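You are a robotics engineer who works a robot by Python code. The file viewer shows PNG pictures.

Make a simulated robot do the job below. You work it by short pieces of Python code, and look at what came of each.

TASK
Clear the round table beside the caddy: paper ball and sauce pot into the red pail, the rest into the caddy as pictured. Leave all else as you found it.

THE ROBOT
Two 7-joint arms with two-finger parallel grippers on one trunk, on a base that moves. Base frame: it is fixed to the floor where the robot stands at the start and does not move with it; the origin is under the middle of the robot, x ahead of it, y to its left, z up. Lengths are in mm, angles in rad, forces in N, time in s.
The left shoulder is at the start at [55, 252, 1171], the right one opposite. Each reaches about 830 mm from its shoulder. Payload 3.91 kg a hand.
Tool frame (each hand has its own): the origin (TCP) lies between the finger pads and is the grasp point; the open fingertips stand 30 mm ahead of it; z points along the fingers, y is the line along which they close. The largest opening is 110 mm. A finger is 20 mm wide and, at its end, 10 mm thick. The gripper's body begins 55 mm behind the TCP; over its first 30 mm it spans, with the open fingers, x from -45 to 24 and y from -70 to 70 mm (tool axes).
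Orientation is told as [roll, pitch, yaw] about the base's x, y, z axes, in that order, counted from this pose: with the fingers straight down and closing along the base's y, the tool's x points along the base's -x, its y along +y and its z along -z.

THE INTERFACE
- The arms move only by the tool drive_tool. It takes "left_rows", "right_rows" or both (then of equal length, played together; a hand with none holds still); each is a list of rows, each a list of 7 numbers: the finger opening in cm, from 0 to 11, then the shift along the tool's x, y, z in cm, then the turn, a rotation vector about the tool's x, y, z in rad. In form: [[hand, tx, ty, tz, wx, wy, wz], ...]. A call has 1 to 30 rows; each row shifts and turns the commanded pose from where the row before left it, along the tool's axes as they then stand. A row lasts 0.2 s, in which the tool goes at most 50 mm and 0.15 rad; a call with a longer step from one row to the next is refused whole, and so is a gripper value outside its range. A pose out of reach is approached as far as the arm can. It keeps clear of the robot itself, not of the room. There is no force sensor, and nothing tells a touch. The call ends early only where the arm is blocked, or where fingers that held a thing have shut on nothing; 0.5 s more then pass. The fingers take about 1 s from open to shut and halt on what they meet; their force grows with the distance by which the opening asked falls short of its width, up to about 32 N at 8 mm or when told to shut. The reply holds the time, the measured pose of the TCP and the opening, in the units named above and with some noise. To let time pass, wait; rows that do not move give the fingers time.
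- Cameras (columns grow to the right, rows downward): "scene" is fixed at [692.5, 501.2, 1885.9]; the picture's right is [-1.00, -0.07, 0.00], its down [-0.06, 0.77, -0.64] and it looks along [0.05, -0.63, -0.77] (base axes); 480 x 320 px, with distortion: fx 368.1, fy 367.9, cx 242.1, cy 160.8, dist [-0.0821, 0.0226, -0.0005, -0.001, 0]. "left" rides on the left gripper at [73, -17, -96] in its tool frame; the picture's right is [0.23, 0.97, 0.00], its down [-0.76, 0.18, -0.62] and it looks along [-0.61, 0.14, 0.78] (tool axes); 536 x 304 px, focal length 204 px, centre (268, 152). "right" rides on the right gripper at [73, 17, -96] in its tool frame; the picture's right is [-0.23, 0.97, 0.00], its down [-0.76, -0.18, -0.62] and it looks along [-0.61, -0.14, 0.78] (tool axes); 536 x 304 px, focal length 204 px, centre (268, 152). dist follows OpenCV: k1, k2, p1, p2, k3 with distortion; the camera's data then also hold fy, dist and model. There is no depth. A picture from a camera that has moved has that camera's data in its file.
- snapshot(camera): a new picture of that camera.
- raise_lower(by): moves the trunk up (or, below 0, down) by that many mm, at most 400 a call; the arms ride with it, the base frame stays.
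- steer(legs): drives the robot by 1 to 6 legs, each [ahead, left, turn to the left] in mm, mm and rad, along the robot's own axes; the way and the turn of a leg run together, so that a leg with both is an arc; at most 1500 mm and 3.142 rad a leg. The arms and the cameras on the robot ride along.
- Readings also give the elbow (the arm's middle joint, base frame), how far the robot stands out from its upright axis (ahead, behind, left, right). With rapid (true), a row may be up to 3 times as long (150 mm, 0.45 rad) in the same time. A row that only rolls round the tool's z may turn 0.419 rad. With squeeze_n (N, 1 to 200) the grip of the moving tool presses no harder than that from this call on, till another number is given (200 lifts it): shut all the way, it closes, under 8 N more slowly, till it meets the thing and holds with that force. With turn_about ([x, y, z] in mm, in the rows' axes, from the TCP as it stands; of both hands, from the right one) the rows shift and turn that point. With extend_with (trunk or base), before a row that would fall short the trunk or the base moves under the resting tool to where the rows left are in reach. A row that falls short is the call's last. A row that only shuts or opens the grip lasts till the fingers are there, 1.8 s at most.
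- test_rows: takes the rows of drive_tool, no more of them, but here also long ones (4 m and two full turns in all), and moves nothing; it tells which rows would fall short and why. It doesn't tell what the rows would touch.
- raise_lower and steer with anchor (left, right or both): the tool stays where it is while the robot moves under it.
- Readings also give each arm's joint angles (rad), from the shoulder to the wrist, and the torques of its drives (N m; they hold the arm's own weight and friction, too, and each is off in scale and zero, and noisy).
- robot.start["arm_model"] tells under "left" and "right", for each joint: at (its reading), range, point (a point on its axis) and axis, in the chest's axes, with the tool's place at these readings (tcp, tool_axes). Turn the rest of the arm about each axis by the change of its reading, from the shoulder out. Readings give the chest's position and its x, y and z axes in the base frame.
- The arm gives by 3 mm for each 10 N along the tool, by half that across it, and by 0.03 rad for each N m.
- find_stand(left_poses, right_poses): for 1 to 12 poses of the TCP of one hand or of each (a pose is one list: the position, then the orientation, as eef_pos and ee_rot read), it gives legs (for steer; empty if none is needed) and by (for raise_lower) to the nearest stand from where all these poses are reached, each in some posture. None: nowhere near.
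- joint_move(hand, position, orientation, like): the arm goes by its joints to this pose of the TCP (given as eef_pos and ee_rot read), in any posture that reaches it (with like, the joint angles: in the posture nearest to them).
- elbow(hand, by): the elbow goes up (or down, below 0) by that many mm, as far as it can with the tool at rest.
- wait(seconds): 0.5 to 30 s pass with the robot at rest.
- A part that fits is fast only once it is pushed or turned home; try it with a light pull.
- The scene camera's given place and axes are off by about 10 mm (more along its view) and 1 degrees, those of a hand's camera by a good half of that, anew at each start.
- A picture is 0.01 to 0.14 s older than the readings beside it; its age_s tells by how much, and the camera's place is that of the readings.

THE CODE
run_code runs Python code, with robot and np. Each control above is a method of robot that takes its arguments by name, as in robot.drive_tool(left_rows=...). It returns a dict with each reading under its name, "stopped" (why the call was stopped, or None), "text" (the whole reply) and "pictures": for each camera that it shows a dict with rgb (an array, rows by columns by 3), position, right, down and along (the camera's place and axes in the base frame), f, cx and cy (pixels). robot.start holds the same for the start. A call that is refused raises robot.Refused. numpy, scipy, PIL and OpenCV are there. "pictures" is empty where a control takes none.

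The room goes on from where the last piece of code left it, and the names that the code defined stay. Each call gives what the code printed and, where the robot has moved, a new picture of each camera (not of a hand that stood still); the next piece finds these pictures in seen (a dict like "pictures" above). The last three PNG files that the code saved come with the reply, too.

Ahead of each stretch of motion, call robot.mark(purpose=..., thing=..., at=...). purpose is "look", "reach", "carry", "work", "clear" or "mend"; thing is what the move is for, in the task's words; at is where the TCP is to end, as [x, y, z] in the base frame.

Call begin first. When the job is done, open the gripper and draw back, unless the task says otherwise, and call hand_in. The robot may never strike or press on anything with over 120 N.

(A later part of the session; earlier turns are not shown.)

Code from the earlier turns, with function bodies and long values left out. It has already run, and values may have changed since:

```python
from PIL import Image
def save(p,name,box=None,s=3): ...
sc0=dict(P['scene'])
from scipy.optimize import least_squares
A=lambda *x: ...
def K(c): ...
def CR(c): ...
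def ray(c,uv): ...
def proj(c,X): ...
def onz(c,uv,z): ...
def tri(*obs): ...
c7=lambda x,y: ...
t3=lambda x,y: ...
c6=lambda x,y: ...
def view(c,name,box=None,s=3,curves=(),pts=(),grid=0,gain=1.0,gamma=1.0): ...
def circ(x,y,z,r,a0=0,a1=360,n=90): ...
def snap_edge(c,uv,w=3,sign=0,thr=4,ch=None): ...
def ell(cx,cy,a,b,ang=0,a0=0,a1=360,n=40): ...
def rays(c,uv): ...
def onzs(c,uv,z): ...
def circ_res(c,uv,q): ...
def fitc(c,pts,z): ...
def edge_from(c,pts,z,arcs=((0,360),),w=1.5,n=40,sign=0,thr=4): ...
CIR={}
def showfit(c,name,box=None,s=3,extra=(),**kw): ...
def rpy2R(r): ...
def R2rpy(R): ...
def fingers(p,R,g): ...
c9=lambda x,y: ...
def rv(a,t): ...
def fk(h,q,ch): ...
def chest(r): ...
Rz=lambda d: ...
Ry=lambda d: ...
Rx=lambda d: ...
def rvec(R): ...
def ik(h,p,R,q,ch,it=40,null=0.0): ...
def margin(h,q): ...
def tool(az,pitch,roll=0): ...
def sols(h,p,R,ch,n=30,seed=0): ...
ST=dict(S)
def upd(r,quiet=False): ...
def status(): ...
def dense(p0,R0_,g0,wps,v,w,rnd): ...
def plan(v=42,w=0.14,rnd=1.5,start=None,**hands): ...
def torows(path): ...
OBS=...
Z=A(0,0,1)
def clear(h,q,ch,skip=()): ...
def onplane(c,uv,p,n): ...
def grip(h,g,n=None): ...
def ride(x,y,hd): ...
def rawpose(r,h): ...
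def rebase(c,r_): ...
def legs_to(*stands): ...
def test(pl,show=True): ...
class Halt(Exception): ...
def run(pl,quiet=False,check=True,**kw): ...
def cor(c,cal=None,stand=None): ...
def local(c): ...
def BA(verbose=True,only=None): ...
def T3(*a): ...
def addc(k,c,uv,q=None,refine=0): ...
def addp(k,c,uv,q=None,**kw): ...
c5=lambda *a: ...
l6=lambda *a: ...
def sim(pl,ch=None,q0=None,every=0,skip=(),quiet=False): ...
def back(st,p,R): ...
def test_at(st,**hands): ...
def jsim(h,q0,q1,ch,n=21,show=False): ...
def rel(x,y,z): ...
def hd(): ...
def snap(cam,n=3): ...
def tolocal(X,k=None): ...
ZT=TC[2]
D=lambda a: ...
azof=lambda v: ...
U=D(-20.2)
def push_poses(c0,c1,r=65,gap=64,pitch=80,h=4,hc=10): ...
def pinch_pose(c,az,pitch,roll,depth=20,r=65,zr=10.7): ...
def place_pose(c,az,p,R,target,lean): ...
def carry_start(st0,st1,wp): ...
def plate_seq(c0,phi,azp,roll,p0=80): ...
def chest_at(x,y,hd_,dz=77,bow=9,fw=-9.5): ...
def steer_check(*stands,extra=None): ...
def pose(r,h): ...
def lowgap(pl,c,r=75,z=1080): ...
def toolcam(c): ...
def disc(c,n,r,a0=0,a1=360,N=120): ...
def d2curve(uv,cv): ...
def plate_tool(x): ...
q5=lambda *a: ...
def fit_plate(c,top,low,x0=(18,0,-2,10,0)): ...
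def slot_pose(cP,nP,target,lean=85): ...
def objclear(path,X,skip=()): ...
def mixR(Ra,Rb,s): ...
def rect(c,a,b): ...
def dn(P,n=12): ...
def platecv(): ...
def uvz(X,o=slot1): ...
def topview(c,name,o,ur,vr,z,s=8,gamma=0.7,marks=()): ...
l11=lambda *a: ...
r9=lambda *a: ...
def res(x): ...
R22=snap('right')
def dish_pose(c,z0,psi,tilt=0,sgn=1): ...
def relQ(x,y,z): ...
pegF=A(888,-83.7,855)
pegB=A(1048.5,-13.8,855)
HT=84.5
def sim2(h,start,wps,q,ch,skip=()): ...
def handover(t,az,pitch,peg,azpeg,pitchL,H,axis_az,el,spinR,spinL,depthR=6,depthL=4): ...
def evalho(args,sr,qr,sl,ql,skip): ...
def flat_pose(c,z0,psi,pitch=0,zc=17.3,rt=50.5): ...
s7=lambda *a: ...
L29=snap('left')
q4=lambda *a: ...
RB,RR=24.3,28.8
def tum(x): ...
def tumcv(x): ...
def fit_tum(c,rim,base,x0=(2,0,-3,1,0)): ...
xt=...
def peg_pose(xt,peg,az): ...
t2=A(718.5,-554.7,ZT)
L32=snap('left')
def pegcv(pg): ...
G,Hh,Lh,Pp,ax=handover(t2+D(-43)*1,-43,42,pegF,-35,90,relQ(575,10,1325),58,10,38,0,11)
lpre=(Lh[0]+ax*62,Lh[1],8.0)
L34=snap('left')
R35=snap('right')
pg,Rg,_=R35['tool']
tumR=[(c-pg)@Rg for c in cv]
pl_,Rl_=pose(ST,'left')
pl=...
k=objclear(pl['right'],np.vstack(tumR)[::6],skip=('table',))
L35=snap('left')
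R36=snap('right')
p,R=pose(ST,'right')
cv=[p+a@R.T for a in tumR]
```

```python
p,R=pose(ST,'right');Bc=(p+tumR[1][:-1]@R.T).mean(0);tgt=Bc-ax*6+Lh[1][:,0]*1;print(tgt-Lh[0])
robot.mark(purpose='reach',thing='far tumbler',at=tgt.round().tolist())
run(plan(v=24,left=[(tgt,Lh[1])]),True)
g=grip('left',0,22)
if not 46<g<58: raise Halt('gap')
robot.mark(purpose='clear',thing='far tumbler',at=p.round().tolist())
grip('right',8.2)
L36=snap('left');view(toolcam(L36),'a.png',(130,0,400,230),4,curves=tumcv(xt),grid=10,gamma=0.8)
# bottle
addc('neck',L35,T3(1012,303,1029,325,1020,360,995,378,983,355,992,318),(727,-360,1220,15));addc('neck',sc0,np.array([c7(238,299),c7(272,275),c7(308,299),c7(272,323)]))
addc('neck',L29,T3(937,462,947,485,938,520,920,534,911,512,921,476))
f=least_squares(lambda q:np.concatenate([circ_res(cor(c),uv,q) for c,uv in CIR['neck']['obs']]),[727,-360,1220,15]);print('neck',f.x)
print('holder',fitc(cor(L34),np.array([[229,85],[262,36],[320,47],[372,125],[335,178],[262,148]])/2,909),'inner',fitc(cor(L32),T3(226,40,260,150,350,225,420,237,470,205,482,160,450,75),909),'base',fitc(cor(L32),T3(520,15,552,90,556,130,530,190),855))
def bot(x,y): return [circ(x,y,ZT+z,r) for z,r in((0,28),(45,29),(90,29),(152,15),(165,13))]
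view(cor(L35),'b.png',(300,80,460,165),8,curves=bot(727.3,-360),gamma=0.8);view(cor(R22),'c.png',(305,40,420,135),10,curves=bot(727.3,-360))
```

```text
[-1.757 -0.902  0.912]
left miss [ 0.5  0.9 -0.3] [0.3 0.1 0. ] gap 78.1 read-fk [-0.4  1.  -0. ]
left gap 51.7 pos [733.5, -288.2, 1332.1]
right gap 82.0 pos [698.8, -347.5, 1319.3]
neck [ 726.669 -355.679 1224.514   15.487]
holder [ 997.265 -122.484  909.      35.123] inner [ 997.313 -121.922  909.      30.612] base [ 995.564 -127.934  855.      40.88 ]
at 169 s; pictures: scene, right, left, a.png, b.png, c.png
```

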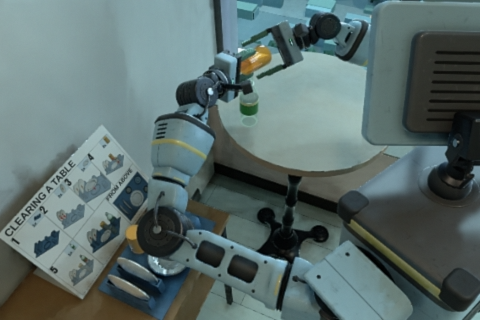

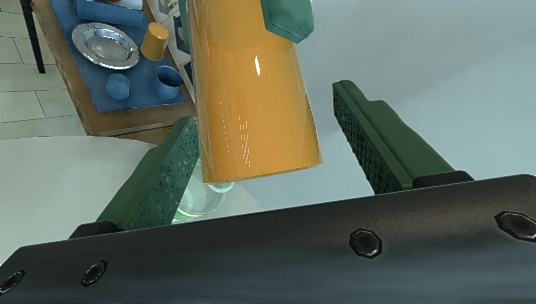

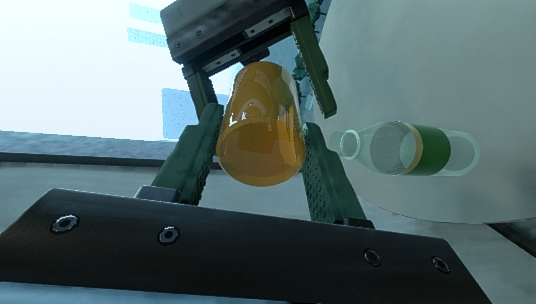

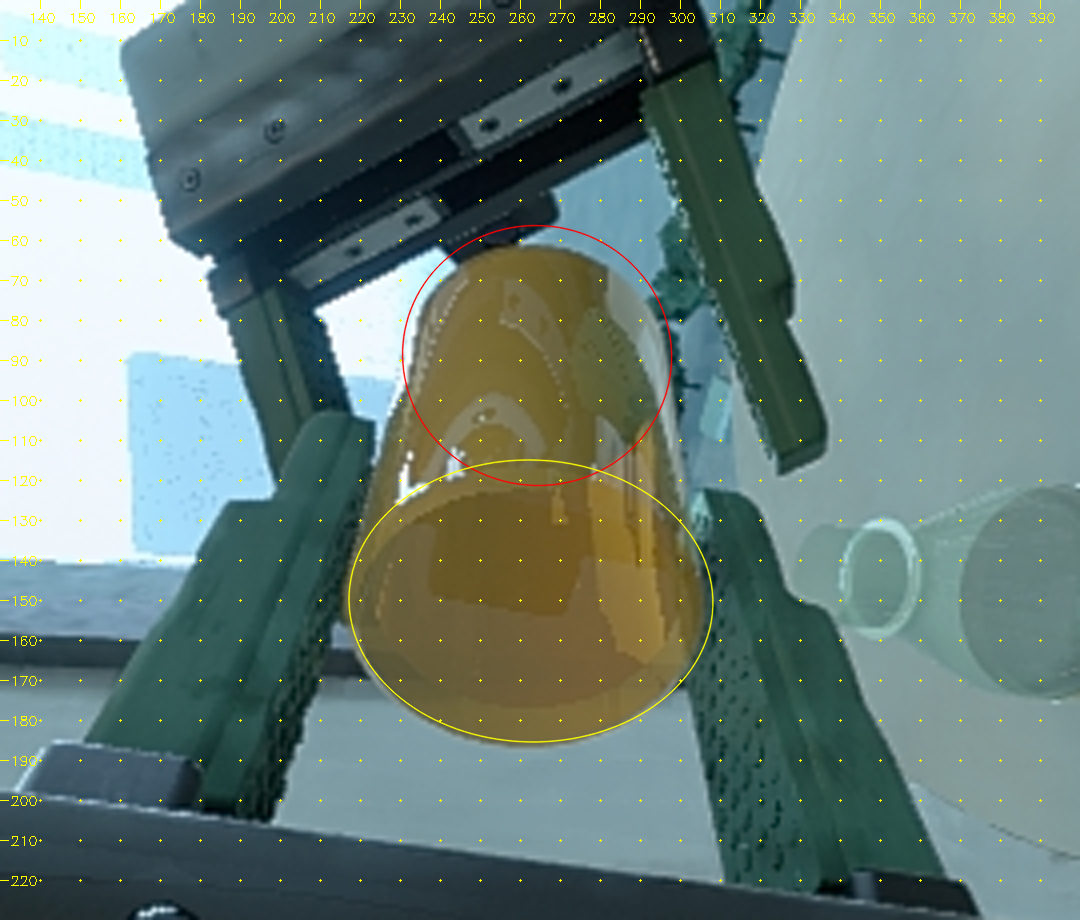

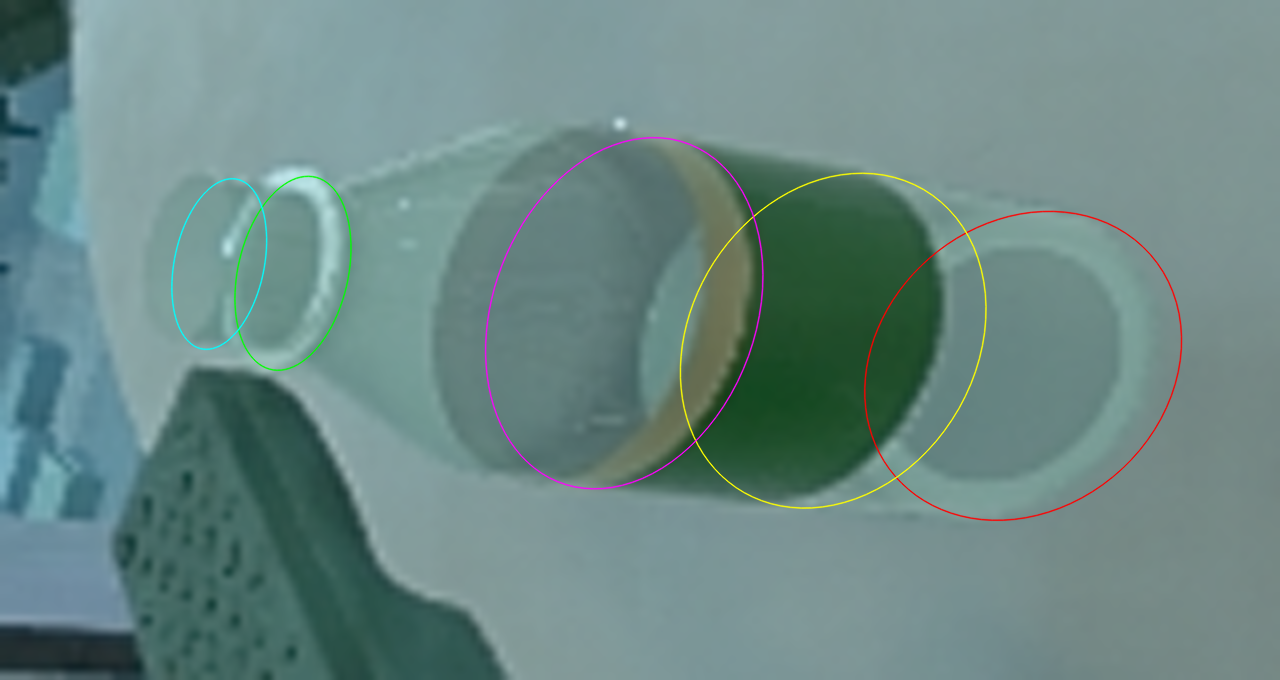

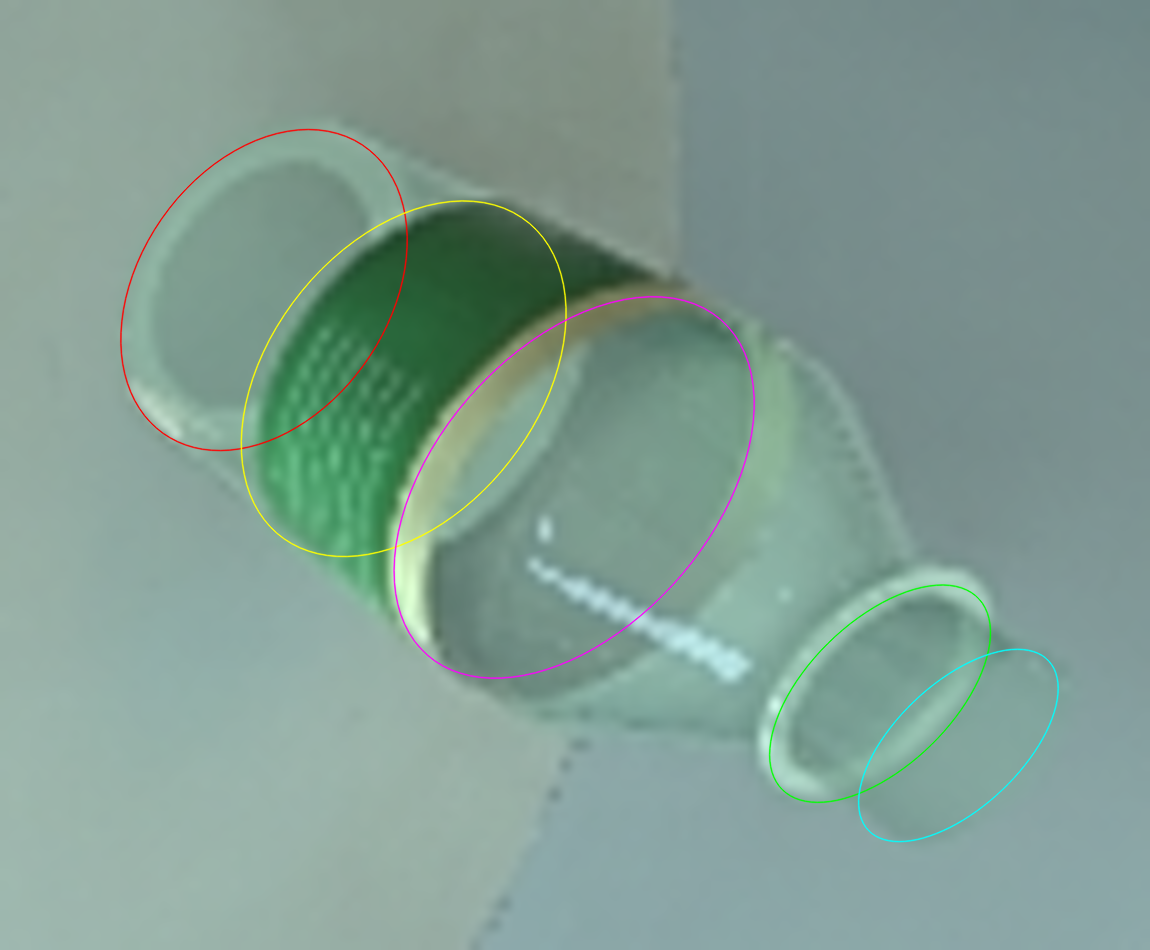

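```python
CIR.pop('neck');OBS['bottle']=(727,-358,29,1068,1237)
xt2=fit_tum(L36,q4(422,312,452,270,495,248,535,245,590,260,635,292,662,335),q4(343,605,385,692,465,735,535,744,630,724,685,680,706,600,400,505,470,474))
pp_,Rpp=peg_pose(xt2,pegF,-35);print(pp_)
p,R=pose(ST,'left');pr_,Rr_=pose(ST,'right')
lw=[(p+ax*65,None),(A(868,-115,1215),mixR(R,Rpp,.85)),(pp_+Z*150,Rpp),(pp_+Z*68,None,None,.7)]
rw=[(pr_-ax*20,None,None,0.2),(relQ(440,-200,1300),mixR(Rr_,tool(-45,45),.6))]
pl=plan(left=lw,right=rw);sim(pl)
k=objclear(pl['left'],np.vstack(tumcv(xt2))[::6],skip=('pegF',));print(k,objclear(pl['right'],np.vstack(fingers(0*Z,np.eye(3),82))))
for a,b in list(zip(pl['left'],pl['right']))[:5]:print((b[1].T@(a[0]+a[1]@A(0,0,81)-b[0])).round())
if k[0]<25: raise Halt
robot.mark(purpose='carry',thing='far tumbler',at=pp_.round().tolist())
run(pl)
L37=snap('left');S10=snap('scene',6)
p,R=pose(ST,'left');cv=[p+a@R.T for a in tumcv(xt2)];print(cv[0][:-1].mean(0)-pegF)
view(cor(L37),'a.png',curves=cv+pegcv(pegF)+[circ(997.3,-122.6,909.2,35.3)],gamma=0.8);view(cor(S10),'b.png',(130,150,250,260),8,curves=cv+pegcv(pegF),gamma=0.7)
```

```text
[ 0.173 -0.608 -0.939 -0.662 -0.495] [ 0.8 -0.5 -0.6  0.1  0.8  0.4 -0.2 -1.  -0.1  0.9  1.  -0.1 -0.7 -0.1  0.1  0.6  1.  -0.3]
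[888.477 -83.301 938.554]
left rows 18 err 0.001 margin 0.37 q2min 0.62 clear (105, 'body/bottle') q [ 1.7   0.83 -1.7   1.57 -1.57  1.42 -2.12] elb [ 879.  222. 1243.]
right rows 18 err 0.001 margin 0.49 q2min 0.47 clear (79, 'body/bottle') q [ 1.83  0.99 -1.06  2.02  1.66 -1.41  1.38] elb [  81. -369. 1288.]
(51, 'bottle') (26, 'bottle')
[-9. -1. -9.]
[ 2. -1.  1.]
[30. -2. 27.]
[ 46. -15.  56.]
[ 50. -35.  85.]
left miss [-1.3  0.7  0.9] [-0.2 -0.1  0.3] gap 51.7 read-fk [-1.1 -0.1  0.1]
right miss [-0.2  1.1  2.1] [ 0.1  0.1 -0. ] gap 82.0 read-fk [-0.8  0.9 -0.1]
t 173.2 base [345.9, 120.1, -0.892] chest [340.9, 128.2, 1256.5] trunk [-506.0, 8.0]
  left [886.1, -82.7, 1007.5] [-0.01, 0.007, -0.606] gap 51.7 elb [876.5, 225.2, 1246.6] q [1.72, 0.83, -1.73, 1.57, -1.56, 1.4, -2.12]
  right [465.5, -346.0, 1302.0] [0.633, -0.333, -1.287] gap 82.0 elb [75.8, -366.1, 1299.0] q [1.89, 1.0, -1.13, 2.02, 1.68, -1.38, 1.38]
[-1.129  0.447 68.869]
at 173 s; pictures: scene, right, left, a.png, b.png
```

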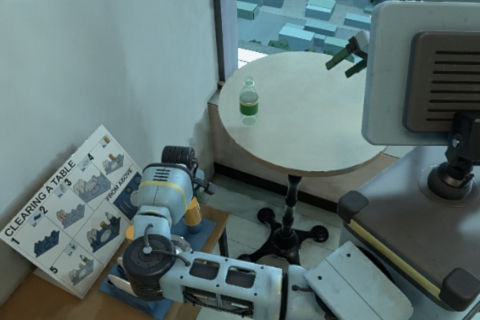

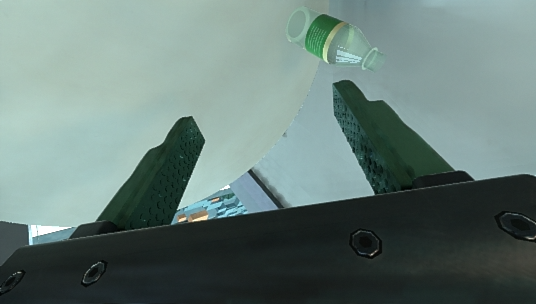

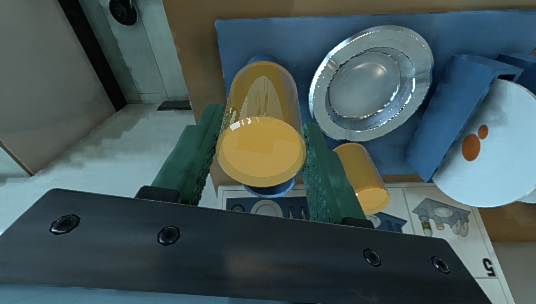

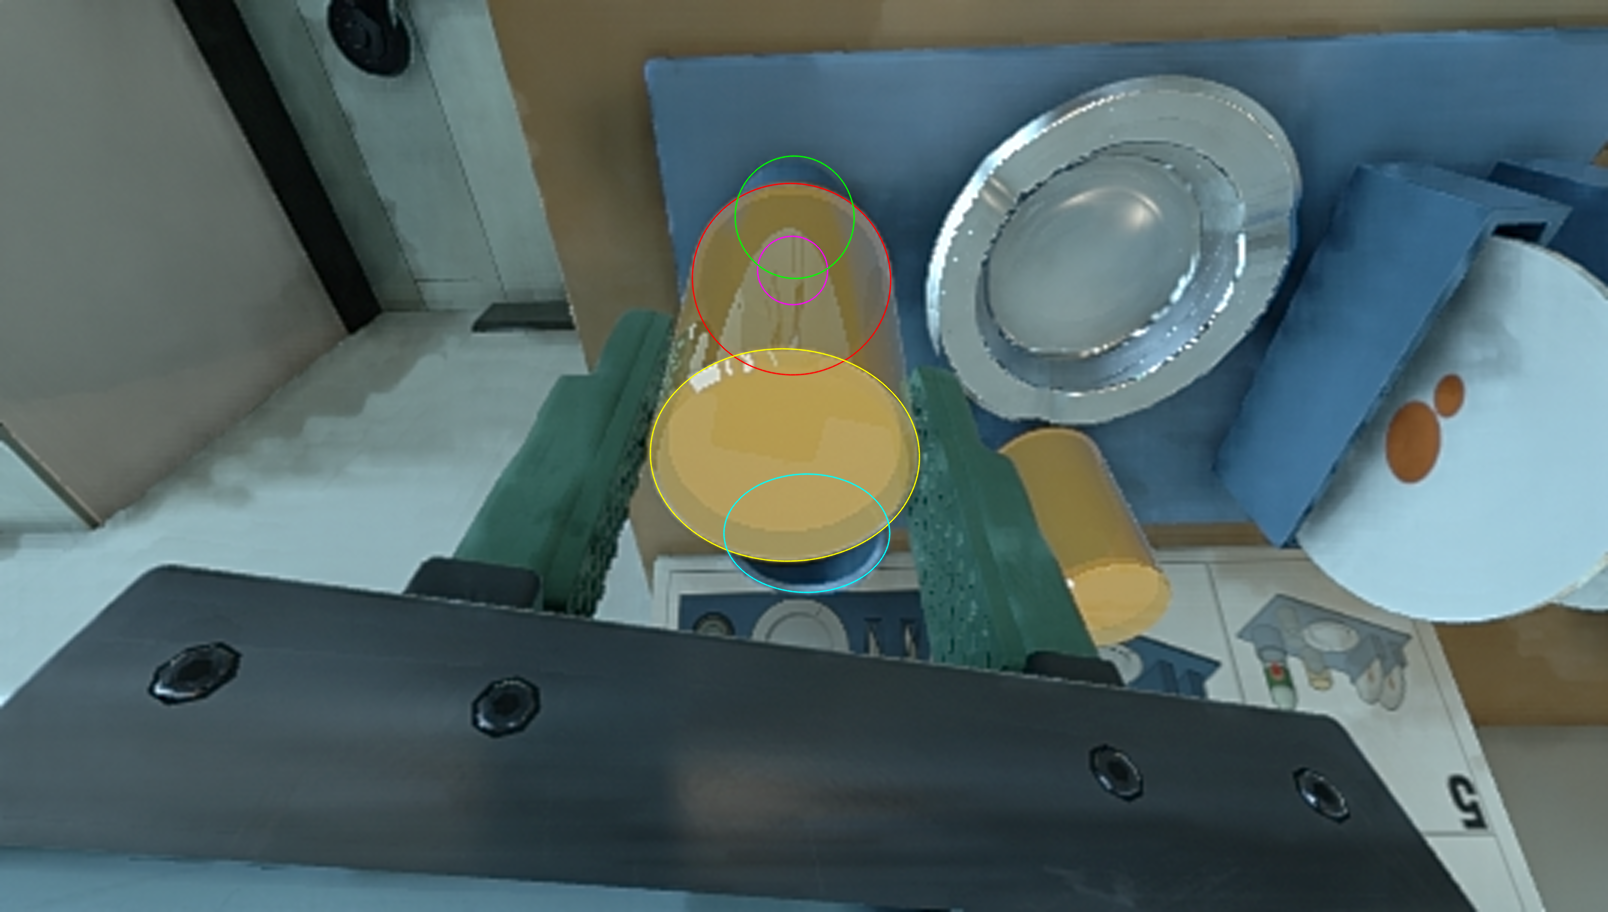

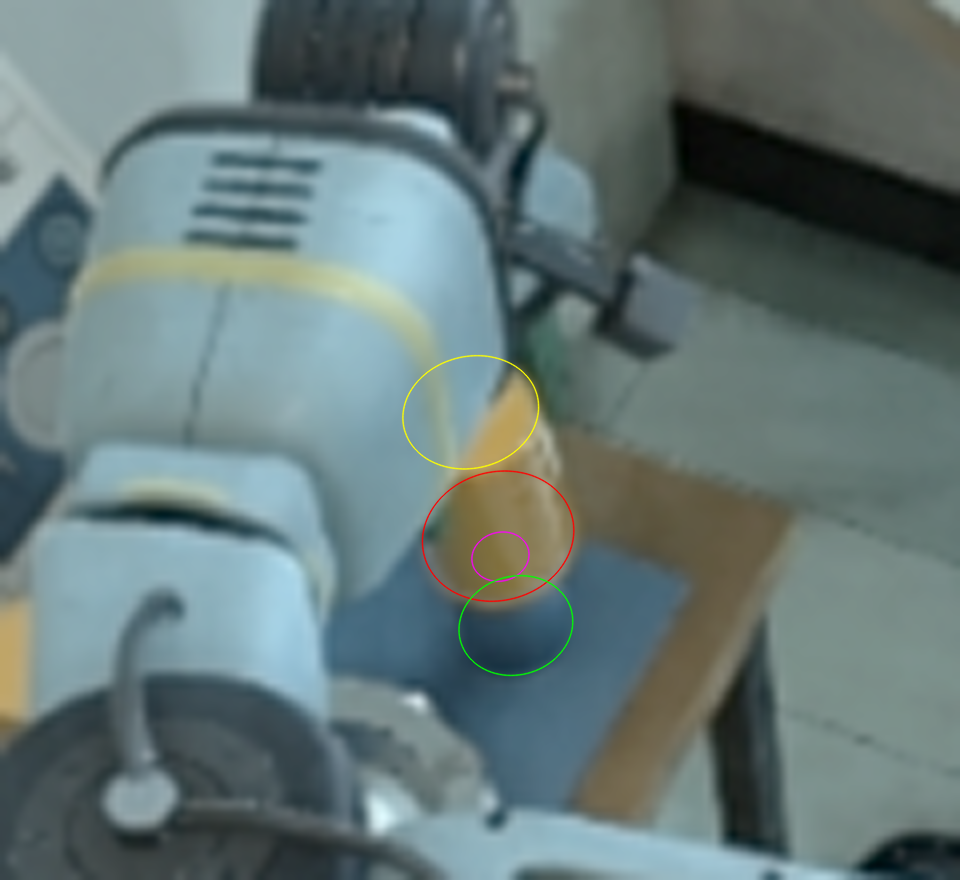

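```python
p,R=pose(ST,'left');dl=A(2.2,-1.8,0)
run(plan(v=16,left=[(p+dl-Z*14,None),(p+dl-Z*67.5,None)]))
L38=snap('left');p,R=pose(ST,'left');cv=[p+a@R.T for a in tumcv(xt2)];print(cv[0][:-1].mean(0)-pegF)
view(cor(L38),'a.png',(130,0,400,230),4,curves=cv+pegcv(pegF)[1:],gamma=0.8)
OBS['pegF']=(888,-84,29,855,941);bottle=A(727,-358.3,ZT);holder=A(997.3,-122.5,855)
for az0,az1,pt,hz in[(-85,-50,50,100),(-85,-55,55,100),(-90,-60,45,100),(-80,-45,60,100)]:
    b0=(bottle+Z*hz,tool(az0,pt));b1=(holder+Z*hz,tool(az1,pt));print(az0,az1,pt,'top in tool',b0[1].T@(Z*(169-hz)))
    r_=sim(plan(left=[(p+Z*60,None),(A(800,-150,1200),mixR(R,b0[1],.6)),(b0[0]-b0[1][:,2]*95,b0[1]),b0]),skip=('bottle',))
    sim(plan(start={'left':(*b0,0)},left=[(b0[0]+Z*45,None),(A(930,-200,1205),mixR(b0[1],b1[1],.8)),(b1[0]+Z*140,b1[1]),b1]),None,r_,skip=('bottle',))
```

```text
left miss [0.5 1.  0.3] [-0.   0.  -0.1] gap 51.7 read-fk [-1.1  0.5  0.2]
t 174.8 base [345.9, 120.1, -0.892] chest [340.8, 128.3, 1256.4] trunk [-506.0, 8.0]
  left [888.8, -82.9, 940.5] [-0.01, 0.007, -0.606] gap 51.7 elb [875.1, 211.9, 1219.3] q [1.62, 0.79, -1.79, 1.5, -1.61, 1.27, -2.14]
  right [465.6, -345.8, 1302.1] [0.634, -0.333, -1.287] gap 82.0 elb [75.8, -366.1, 1299.0] q [1.89, 1.0, -1.13, 2.02, 1.68, -1.38, 1.38]
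[ 1.513 -0.403  1.709]
-85 -50 50 top in tool [-44.352   0.    -52.857]
left rows 15 err 0.001 margin 0.42 q2min 0.28 clear (54, 'body/pegF') q [ 1.86  0.28 -1.58  1.34 -1.81  1.01 -2.58] elb [ 803.   59. 1295.]
left rows 16 err 0.001 margin 0.41 q2min 0.28 clear (22, 'cam/pegF') q [ 1.56  0.92 -1.78  1.55 -2.3   0.74 -2.11] elb [ 880.  258. 1209.]
-85 -55 55 top in tool [-39.577   0.    -56.521]
left rows 15 err 0.001 margin 0.35 q2min 0.24 clear (54, 'body/pegF') q [ 1.87  0.24 -1.57  1.26 -1.73  1.09 -2.65] elb [ 793.   48. 1299.]
left rows 16 err 0.001 margin 0.33 q2min 0.23 clear (35, 'cam/pegF') q [ 1.57  0.91 -1.76  1.49 -2.08  0.75 -2.37] elb [ 880.  254. 1211.]
-90 -60 45 top in tool [-48.79   0.   -48.79]
left rows 15 err 0.001 margin 0.36 q2min 0.33 clear (54, 'body/pegF') q [ 1.82  0.33 -1.57  1.4  -1.83  0.9  -2.64] elb [ 815.   72. 1284.]
left rows 16 err 0.001 margin 0.34 q2min 0.33 clear (26, 'cam/pegF') q [ 1.51  0.98 -1.75  1.55 -2.31  0.56 -2.27] elb [ 879.  277. 1202.]
-80 -45 60 top in tool [-34.5     0.    -59.756]
left rows 16 err 0.001 margin 0.40 q2min 0.18 clear (54, 'body/pegF') q [ 1.89  0.18 -1.59  1.18 -1.68  1.18 -2.6 ] elb [ 779.   35. 1307.]
left rows 16 err 0.001 margin 0.38 q2min 0.17 clear (39, 'cam/pegF') q [ 1.6   0.86 -1.79  1.45 -2.05  0.89 -2.22] elb [ 879.  233. 1217.]
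at 175 s; pictures: scene, left, a.png
```

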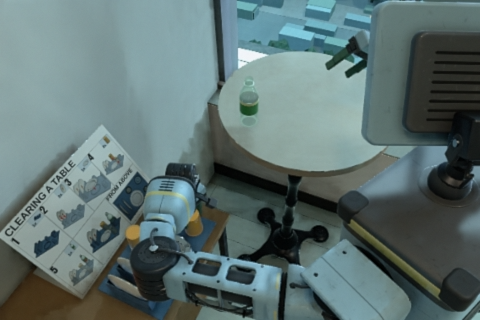

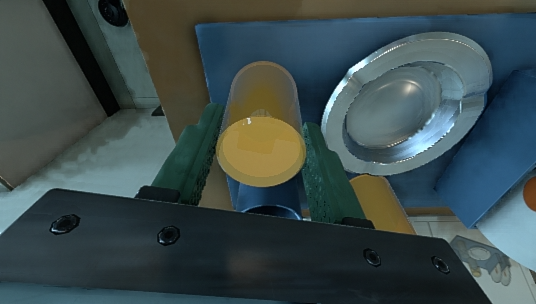

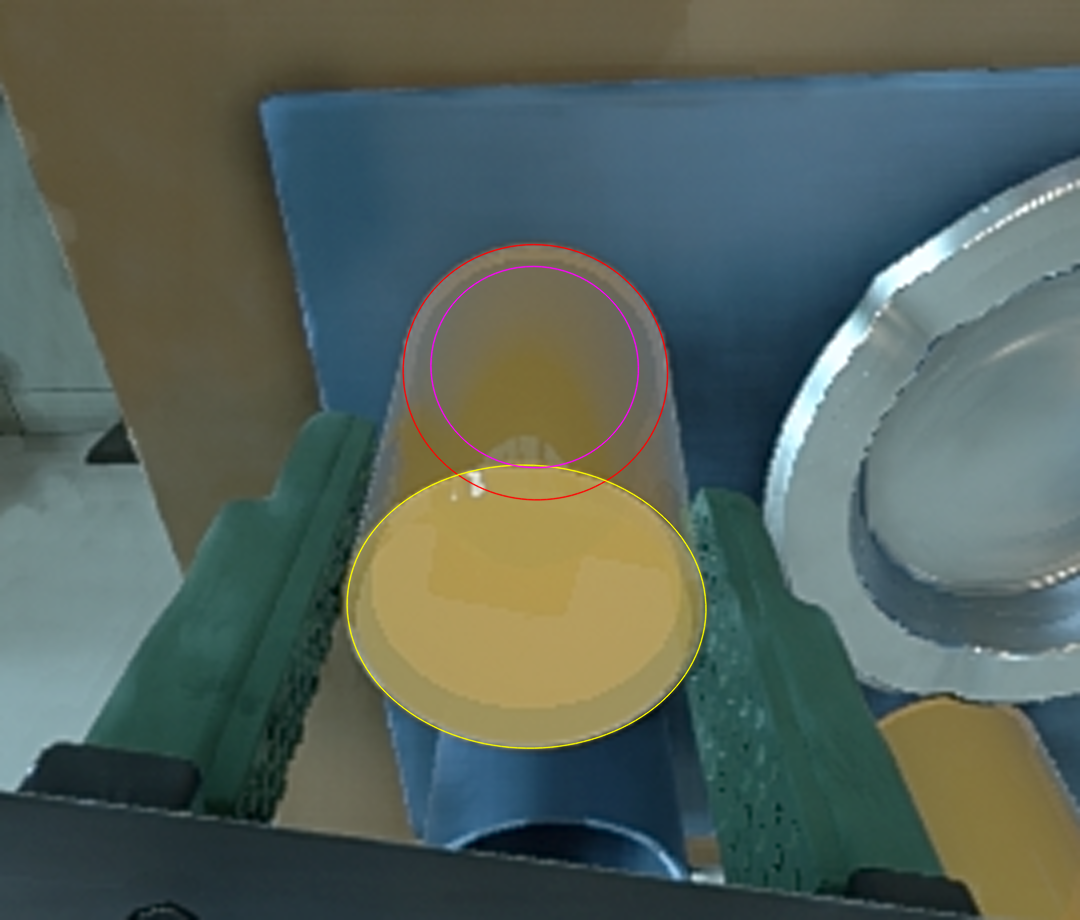

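```python
def bpose(c,az): 
    R=tool(az,50);return c+Z*102-R[:,2]*15,R
b0=bpose(bottle,-83);b1=bpose(holder,-55)
p,R=pose(ST,'left')
lw=[(p+Z*65,None,None,0.7),(A(790,-170,1215),mixR(R,b0[1],.6),8.2),(b0[0]-b0[1][:,2]*80,b0[1]),(b0[0]-b0[1][:,2]*55,None,None,.7)]
pl=plan(left=lw);r_=sim(pl);print(objclear(pl['left'][3:],np.vstack(fingers(0*Z,np.eye(3),82))))
cw=[(b0[0]+Z*45,None),(A(930,-200,1215),mixR(b0[1],b1[1],.8)),(b1[0]+Z*140,b1[1])]
sim(plan(start={'left':(*b0,0)},left=cw+[b1]),None,r_,skip=('bottle',))
if not test(plan(left=lw+[b0]+cw+[b1])): raise Halt
robot.mark(purpose='clear',thing='far tumbler',at=(p+Z*65).round().tolist())
grip('left',7.2)
robot.mark(purpose='reach',thing='bottle',at=b0[0].round().tolist())
run(plan(left=lw))
def bot(c): return [circ(c[0],c[1],c[2]+z,r) for z,r in((3,27.5),(52,28.7),(97,28.7),(154,16),(168,13))]
L39=snap('left');R37=snap('right');view(cor(L39),'a.png',curves=bot(bottle)+fingers(*b0,82));view(cor(R37),'b.png',(260,0,440,110),6,curves=bot(bottle))
```

```text
left rows 15 err 0.000 margin 0.53 q2min 0.39 clear (54, 'body/pegF') q [ 1.95  0.39 -1.54  1.53 -1.78  1.12 -2.47] elb [ 821.   91. 1325.]
(16, 'bottle')
left rows 16 err 0.001 margin 0.46 q2min 0.30 clear (41, 'cam/pegF') q [ 1.57  0.98 -1.76  1.6  -2.23  0.72 -2.24] elb [ 881.  275. 1214.]
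every row is in reach
left gap 71.9 pos [888.8, -83.0, 940.4]
left miss [ 0.3 -1.4  0.4] [ 0.4  0.2 -0.1] gap 80.8 read-fk [-0.9  0.2  0.1]
t 178.9 base [345.9, 120.1, -0.892] chest [340.7, 128.4, 1256.7] trunk [-506.0, 8.0]
  left [720.9, -314.8, 1224.0] [-0.003, -0.691, -1.448] gap 80.8 elb [817.3, 91.0, 1325.2] q [1.94, 0.38, -1.52, 1.51, -1.78, 1.14, -2.49]
  right [465.7, -345.9, 1301.9] [0.632, -0.333, -1.289] gap 82.0 elb [75.8, -366.1, 1299.0] q [1.88, 1.0, -1.13, 2.02, 1.68, -1.38, 1.38]
at 179 s; pictures: scene, left, a.png, b.png
```

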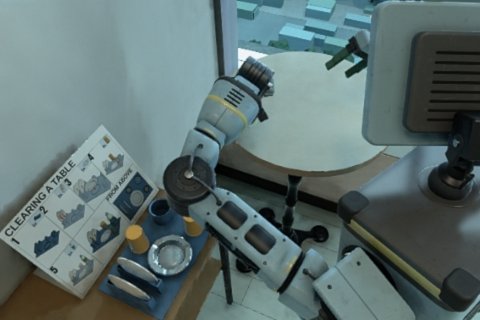

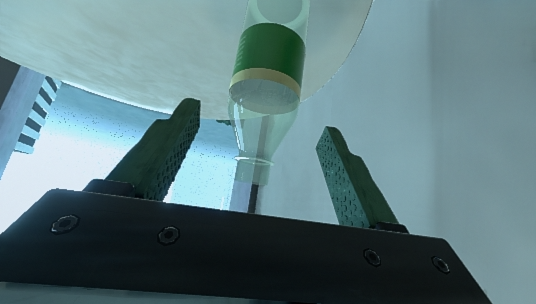

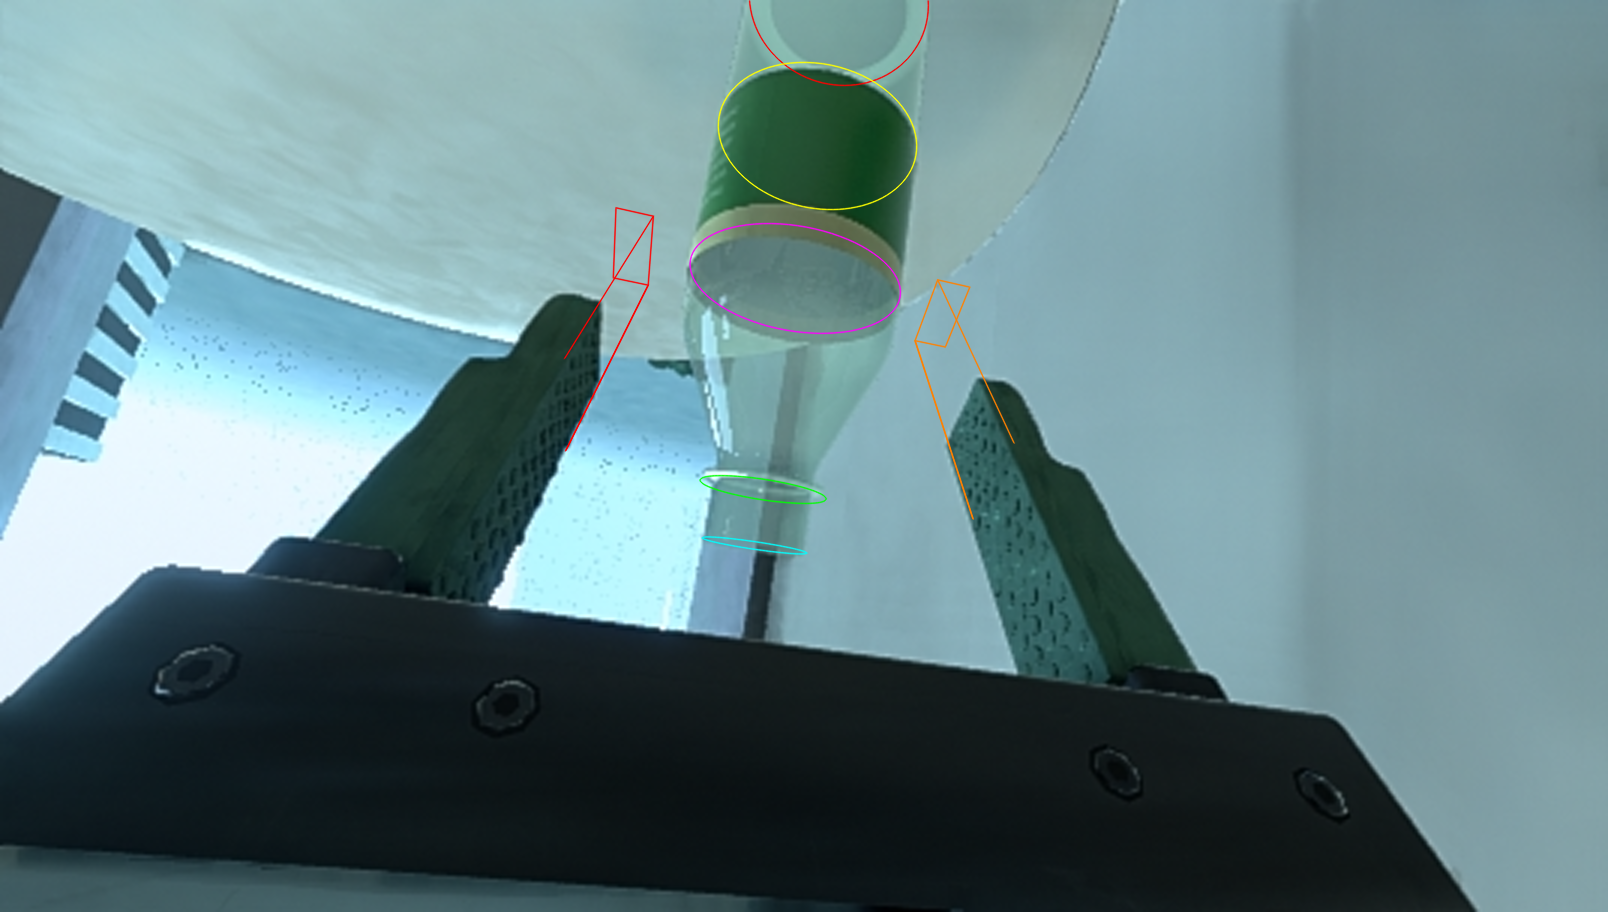

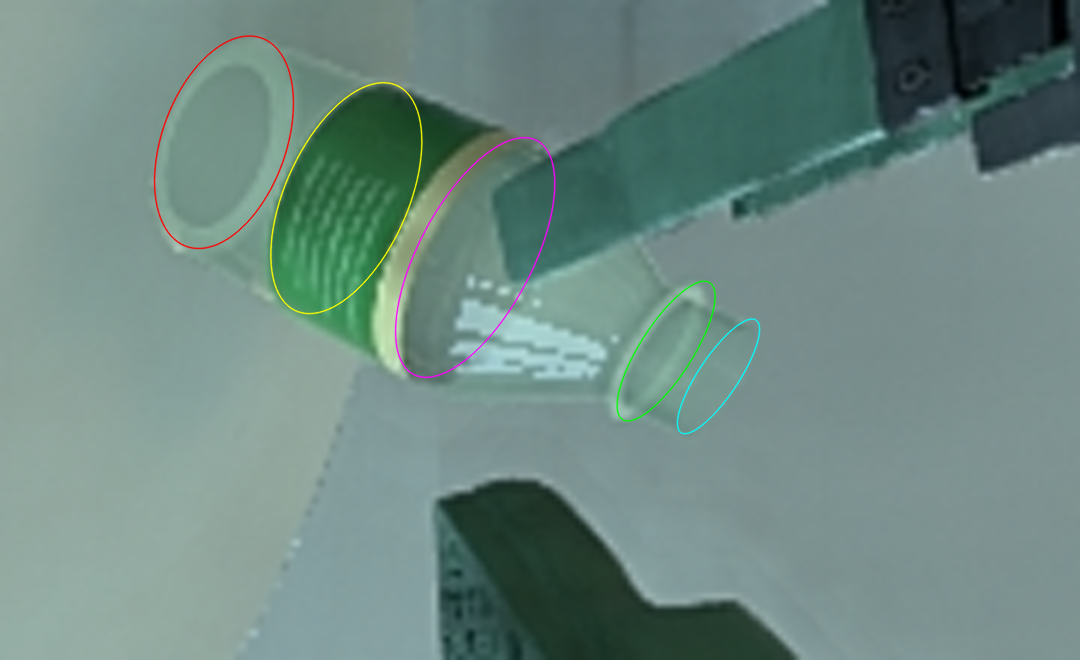

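```python
run(plan(v=22,left=[b0]),True)
L40=snap('left')
g=grip('left',0,12)
if not 48<g<61: raise Halt('gap')
L41=snap('left');R38=snap('right');pg,Rg,_=L41['tool'];botL=[(c-pg)@Rg for c in bot(bottle)];bb=Rg.T@(bottle-pg)
view(cor(R38),'c.png',(260,0,440,110),5,curves=bot(bottle))
R1_=Rz(28)@Rg;p1_=holder-R1_@bb
robot.mark(purpose='carry',thing='bottle',at=p1_.round().tolist())
pl=plan(v=38,left=[(pg+Z*45,None),(A(930,-195,1215),mixR(Rg,R1_,.8)),(p1_+Z*150,R1_),(p1_+Z*68,None,None,.7)]);sim(pl,skip=('bottle',))
k=objclear(pl['left'][2:],np.vstack(botL)[::6],skip=('bottle','holder'));print(k)
if k[0]<20: raise Halt
run(pl)
L42=snap('left');S11=snap('scene',8);p,R=pose(ST,'left');cv=[p+a@R.T for a in botL];print(p+R@bb-holder)
view(toolcam(L41),'t1.png',(160,0,400,220),3,curves=botL);view(cor(L42),'t2.png',(160,0,400,220),3,curves=cv+[circ(holder[0],holder[1],909,35.2),circ(holder[0],holder[1],909,30.7)])
Image.fromarray(np.hstack([np.array(Image.open(n)) for n in('t1.png','t2.png')])).save('a.png')
view(cor(R38),'c.png',(260,0,440,110),5,curves=bot(bottle))
view(cor(S11),'b.png',(110,140,220,250),9,curves=cv[:1]+[circ(holder[0],holder[1],909,35.2)],gamma=0.7)
```

```text
left miss [-0.4  1.  -0.8] [-0.  -0.4 -0.2] gap 80.8 read-fk [-0.5  0.3  0.2]
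left gap 55.6 pos [725.1, -347.4, 1180.2]
left rows 17 err 0.001 margin 0.46 q2min 0.30 clear (103, 'cam/pegF') q [ 1.69  1.02 -1.73  1.67 -2.12  0.83 -2.32] elb [ 882.  287. 1241.]
(40, 'table')
left miss [-1.   1.2 -1.9] [ 0.1  0.3 -0.1] gap 54.9 read-fk [-0.4  0.8 -0.1]
t 186.2 base [345.9, 120.1, -0.892] chest [340.3, 128.8, 1257.1] trunk [-506.0, 8.0]
  left [989.7, -111.7, 1033.4] [0.005, -0.697, -0.967] gap 54.9 elb [878.4, 286.6, 1237.1] q [1.64, 1.02, -1.68, 1.67, -2.12, 0.85, -2.34]
  right [465.6, -346.0, 1302.0] [0.634, -0.334, -1.29] gap 82.0 elb [73.9, -363.1, 1298.1] q [1.88, 1.0, -1.13, 2.02, 1.68, -1.38, 1.38]
[-1.54   1.419 66.047]
at 186 s; pictures: scene, left, a.png, c.png, b.png
```

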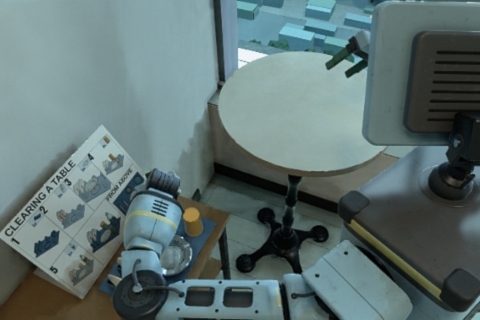

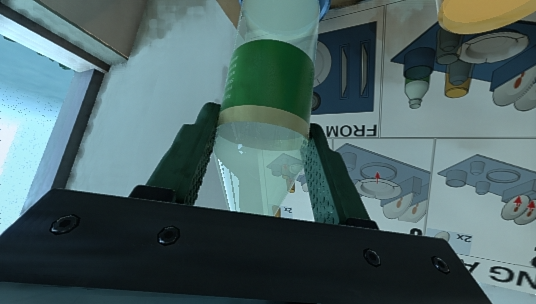

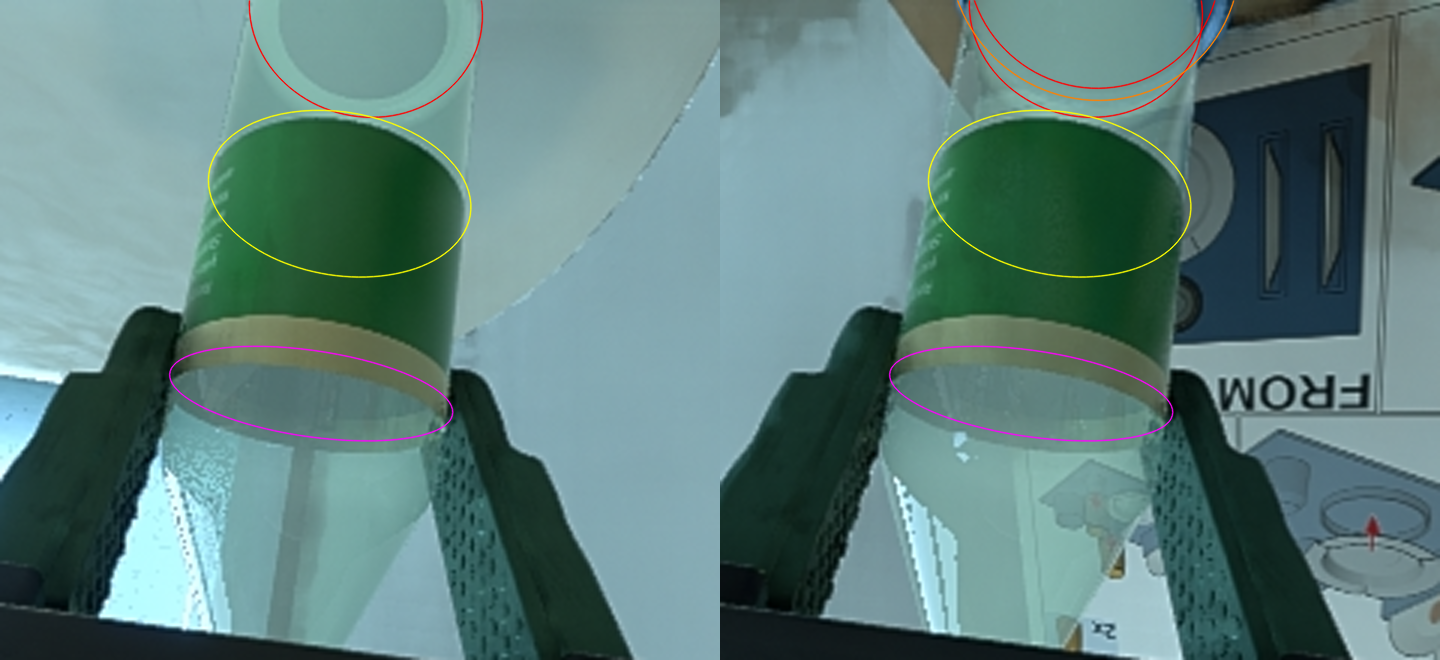

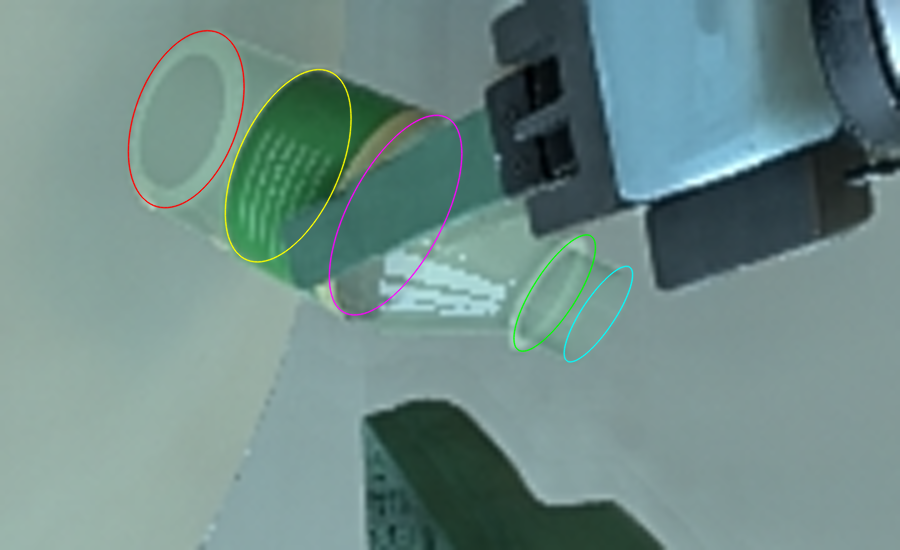

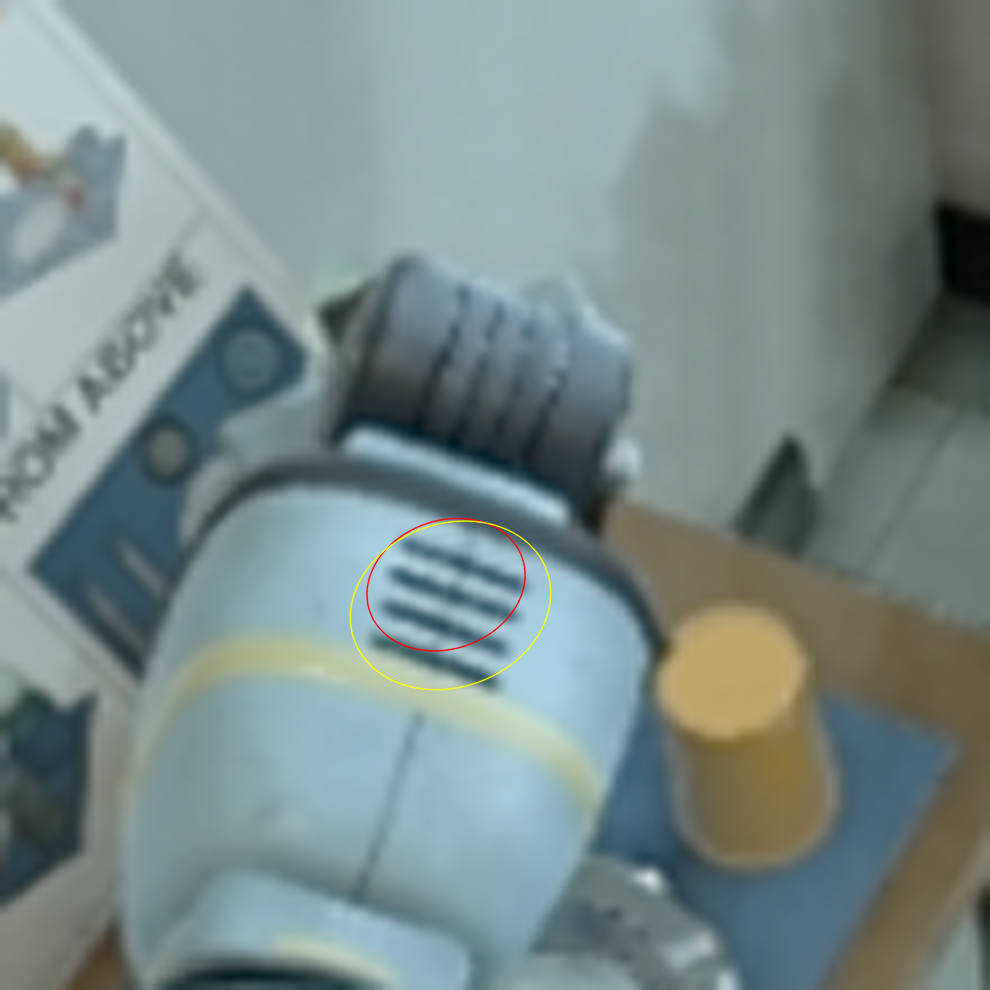

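```python
def label(c):
    a=c['rgb'].astype(float)[20:130,215:320];m=(a[...,1]>1.45*a[...,0])&(a[...,1]>1.35*a[...,2]);yy,xx=np.nonzero(m);return A(xx.mean(),yy.mean())
p,R=pose(ST,'left');dl=A(1.6,-1.2,0)
run(plan(v=11,left=[(p+dl-Z*6,None),(p+dl-Z*22,None)]),True)
L43=snap('left');sh=label(L43)-label(L42);print('shift px',sh)
if np.linalg.norm(sh)<3:
    p,R=pose(ST,'left');e=p+R@bb-holder;print(e)
    run(plan(v=15,left=[(p-Z*(e[2]-1.2),None)]))
L44=snap('left');print('shift px',label(L44)-label(L42));p,R=pose(ST,'left');print(p+R@bb-holder)
view(cor(L44),'a.png',curves=[p+a@R.T for a in botL[1:3]]+[circ(holder[0],holder[1],909,35.2)],gamma=0.8)
```

```text
left miss [-0.8 -0.7  0.3] [-0.2 -0.  -0.1] gap 54.9 read-fk [0.6 0.1 0.2]
shift px [0.007 0.157]
[-0.694 -0.934 44.435]
left miss [-0.6  0.1 -0.4] [0.  0.  0.1] gap 54.9 read-fk [ 0.1  0.3 -0.4]
t 189.5 base [345.9, 120.1, -0.892] chest [339.3, 128.2, 1255.8] trunk [-506.0, 8.0]
  left [990.5, -113.9, 967.9] [0.002, -0.7, -0.966] gap 54.9 elb [878.4, 276.4, 1210.7] q [1.56, 0.98, -1.74, 1.6, -2.23, 0.72, -2.26]
  right [465.7, -346.0, 1301.8] [0.633, -0.331, -1.288] gap 82.0 elb [74.2, -365.3, 1297.1] q [1.89, 1.0, -1.13, 2.02, 1.69, -1.38, 1.38]
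shift px [-1.445  0.169]
[-1.341 -0.753  0.813]
at 189 s; pictures: scene, left, a.png
```

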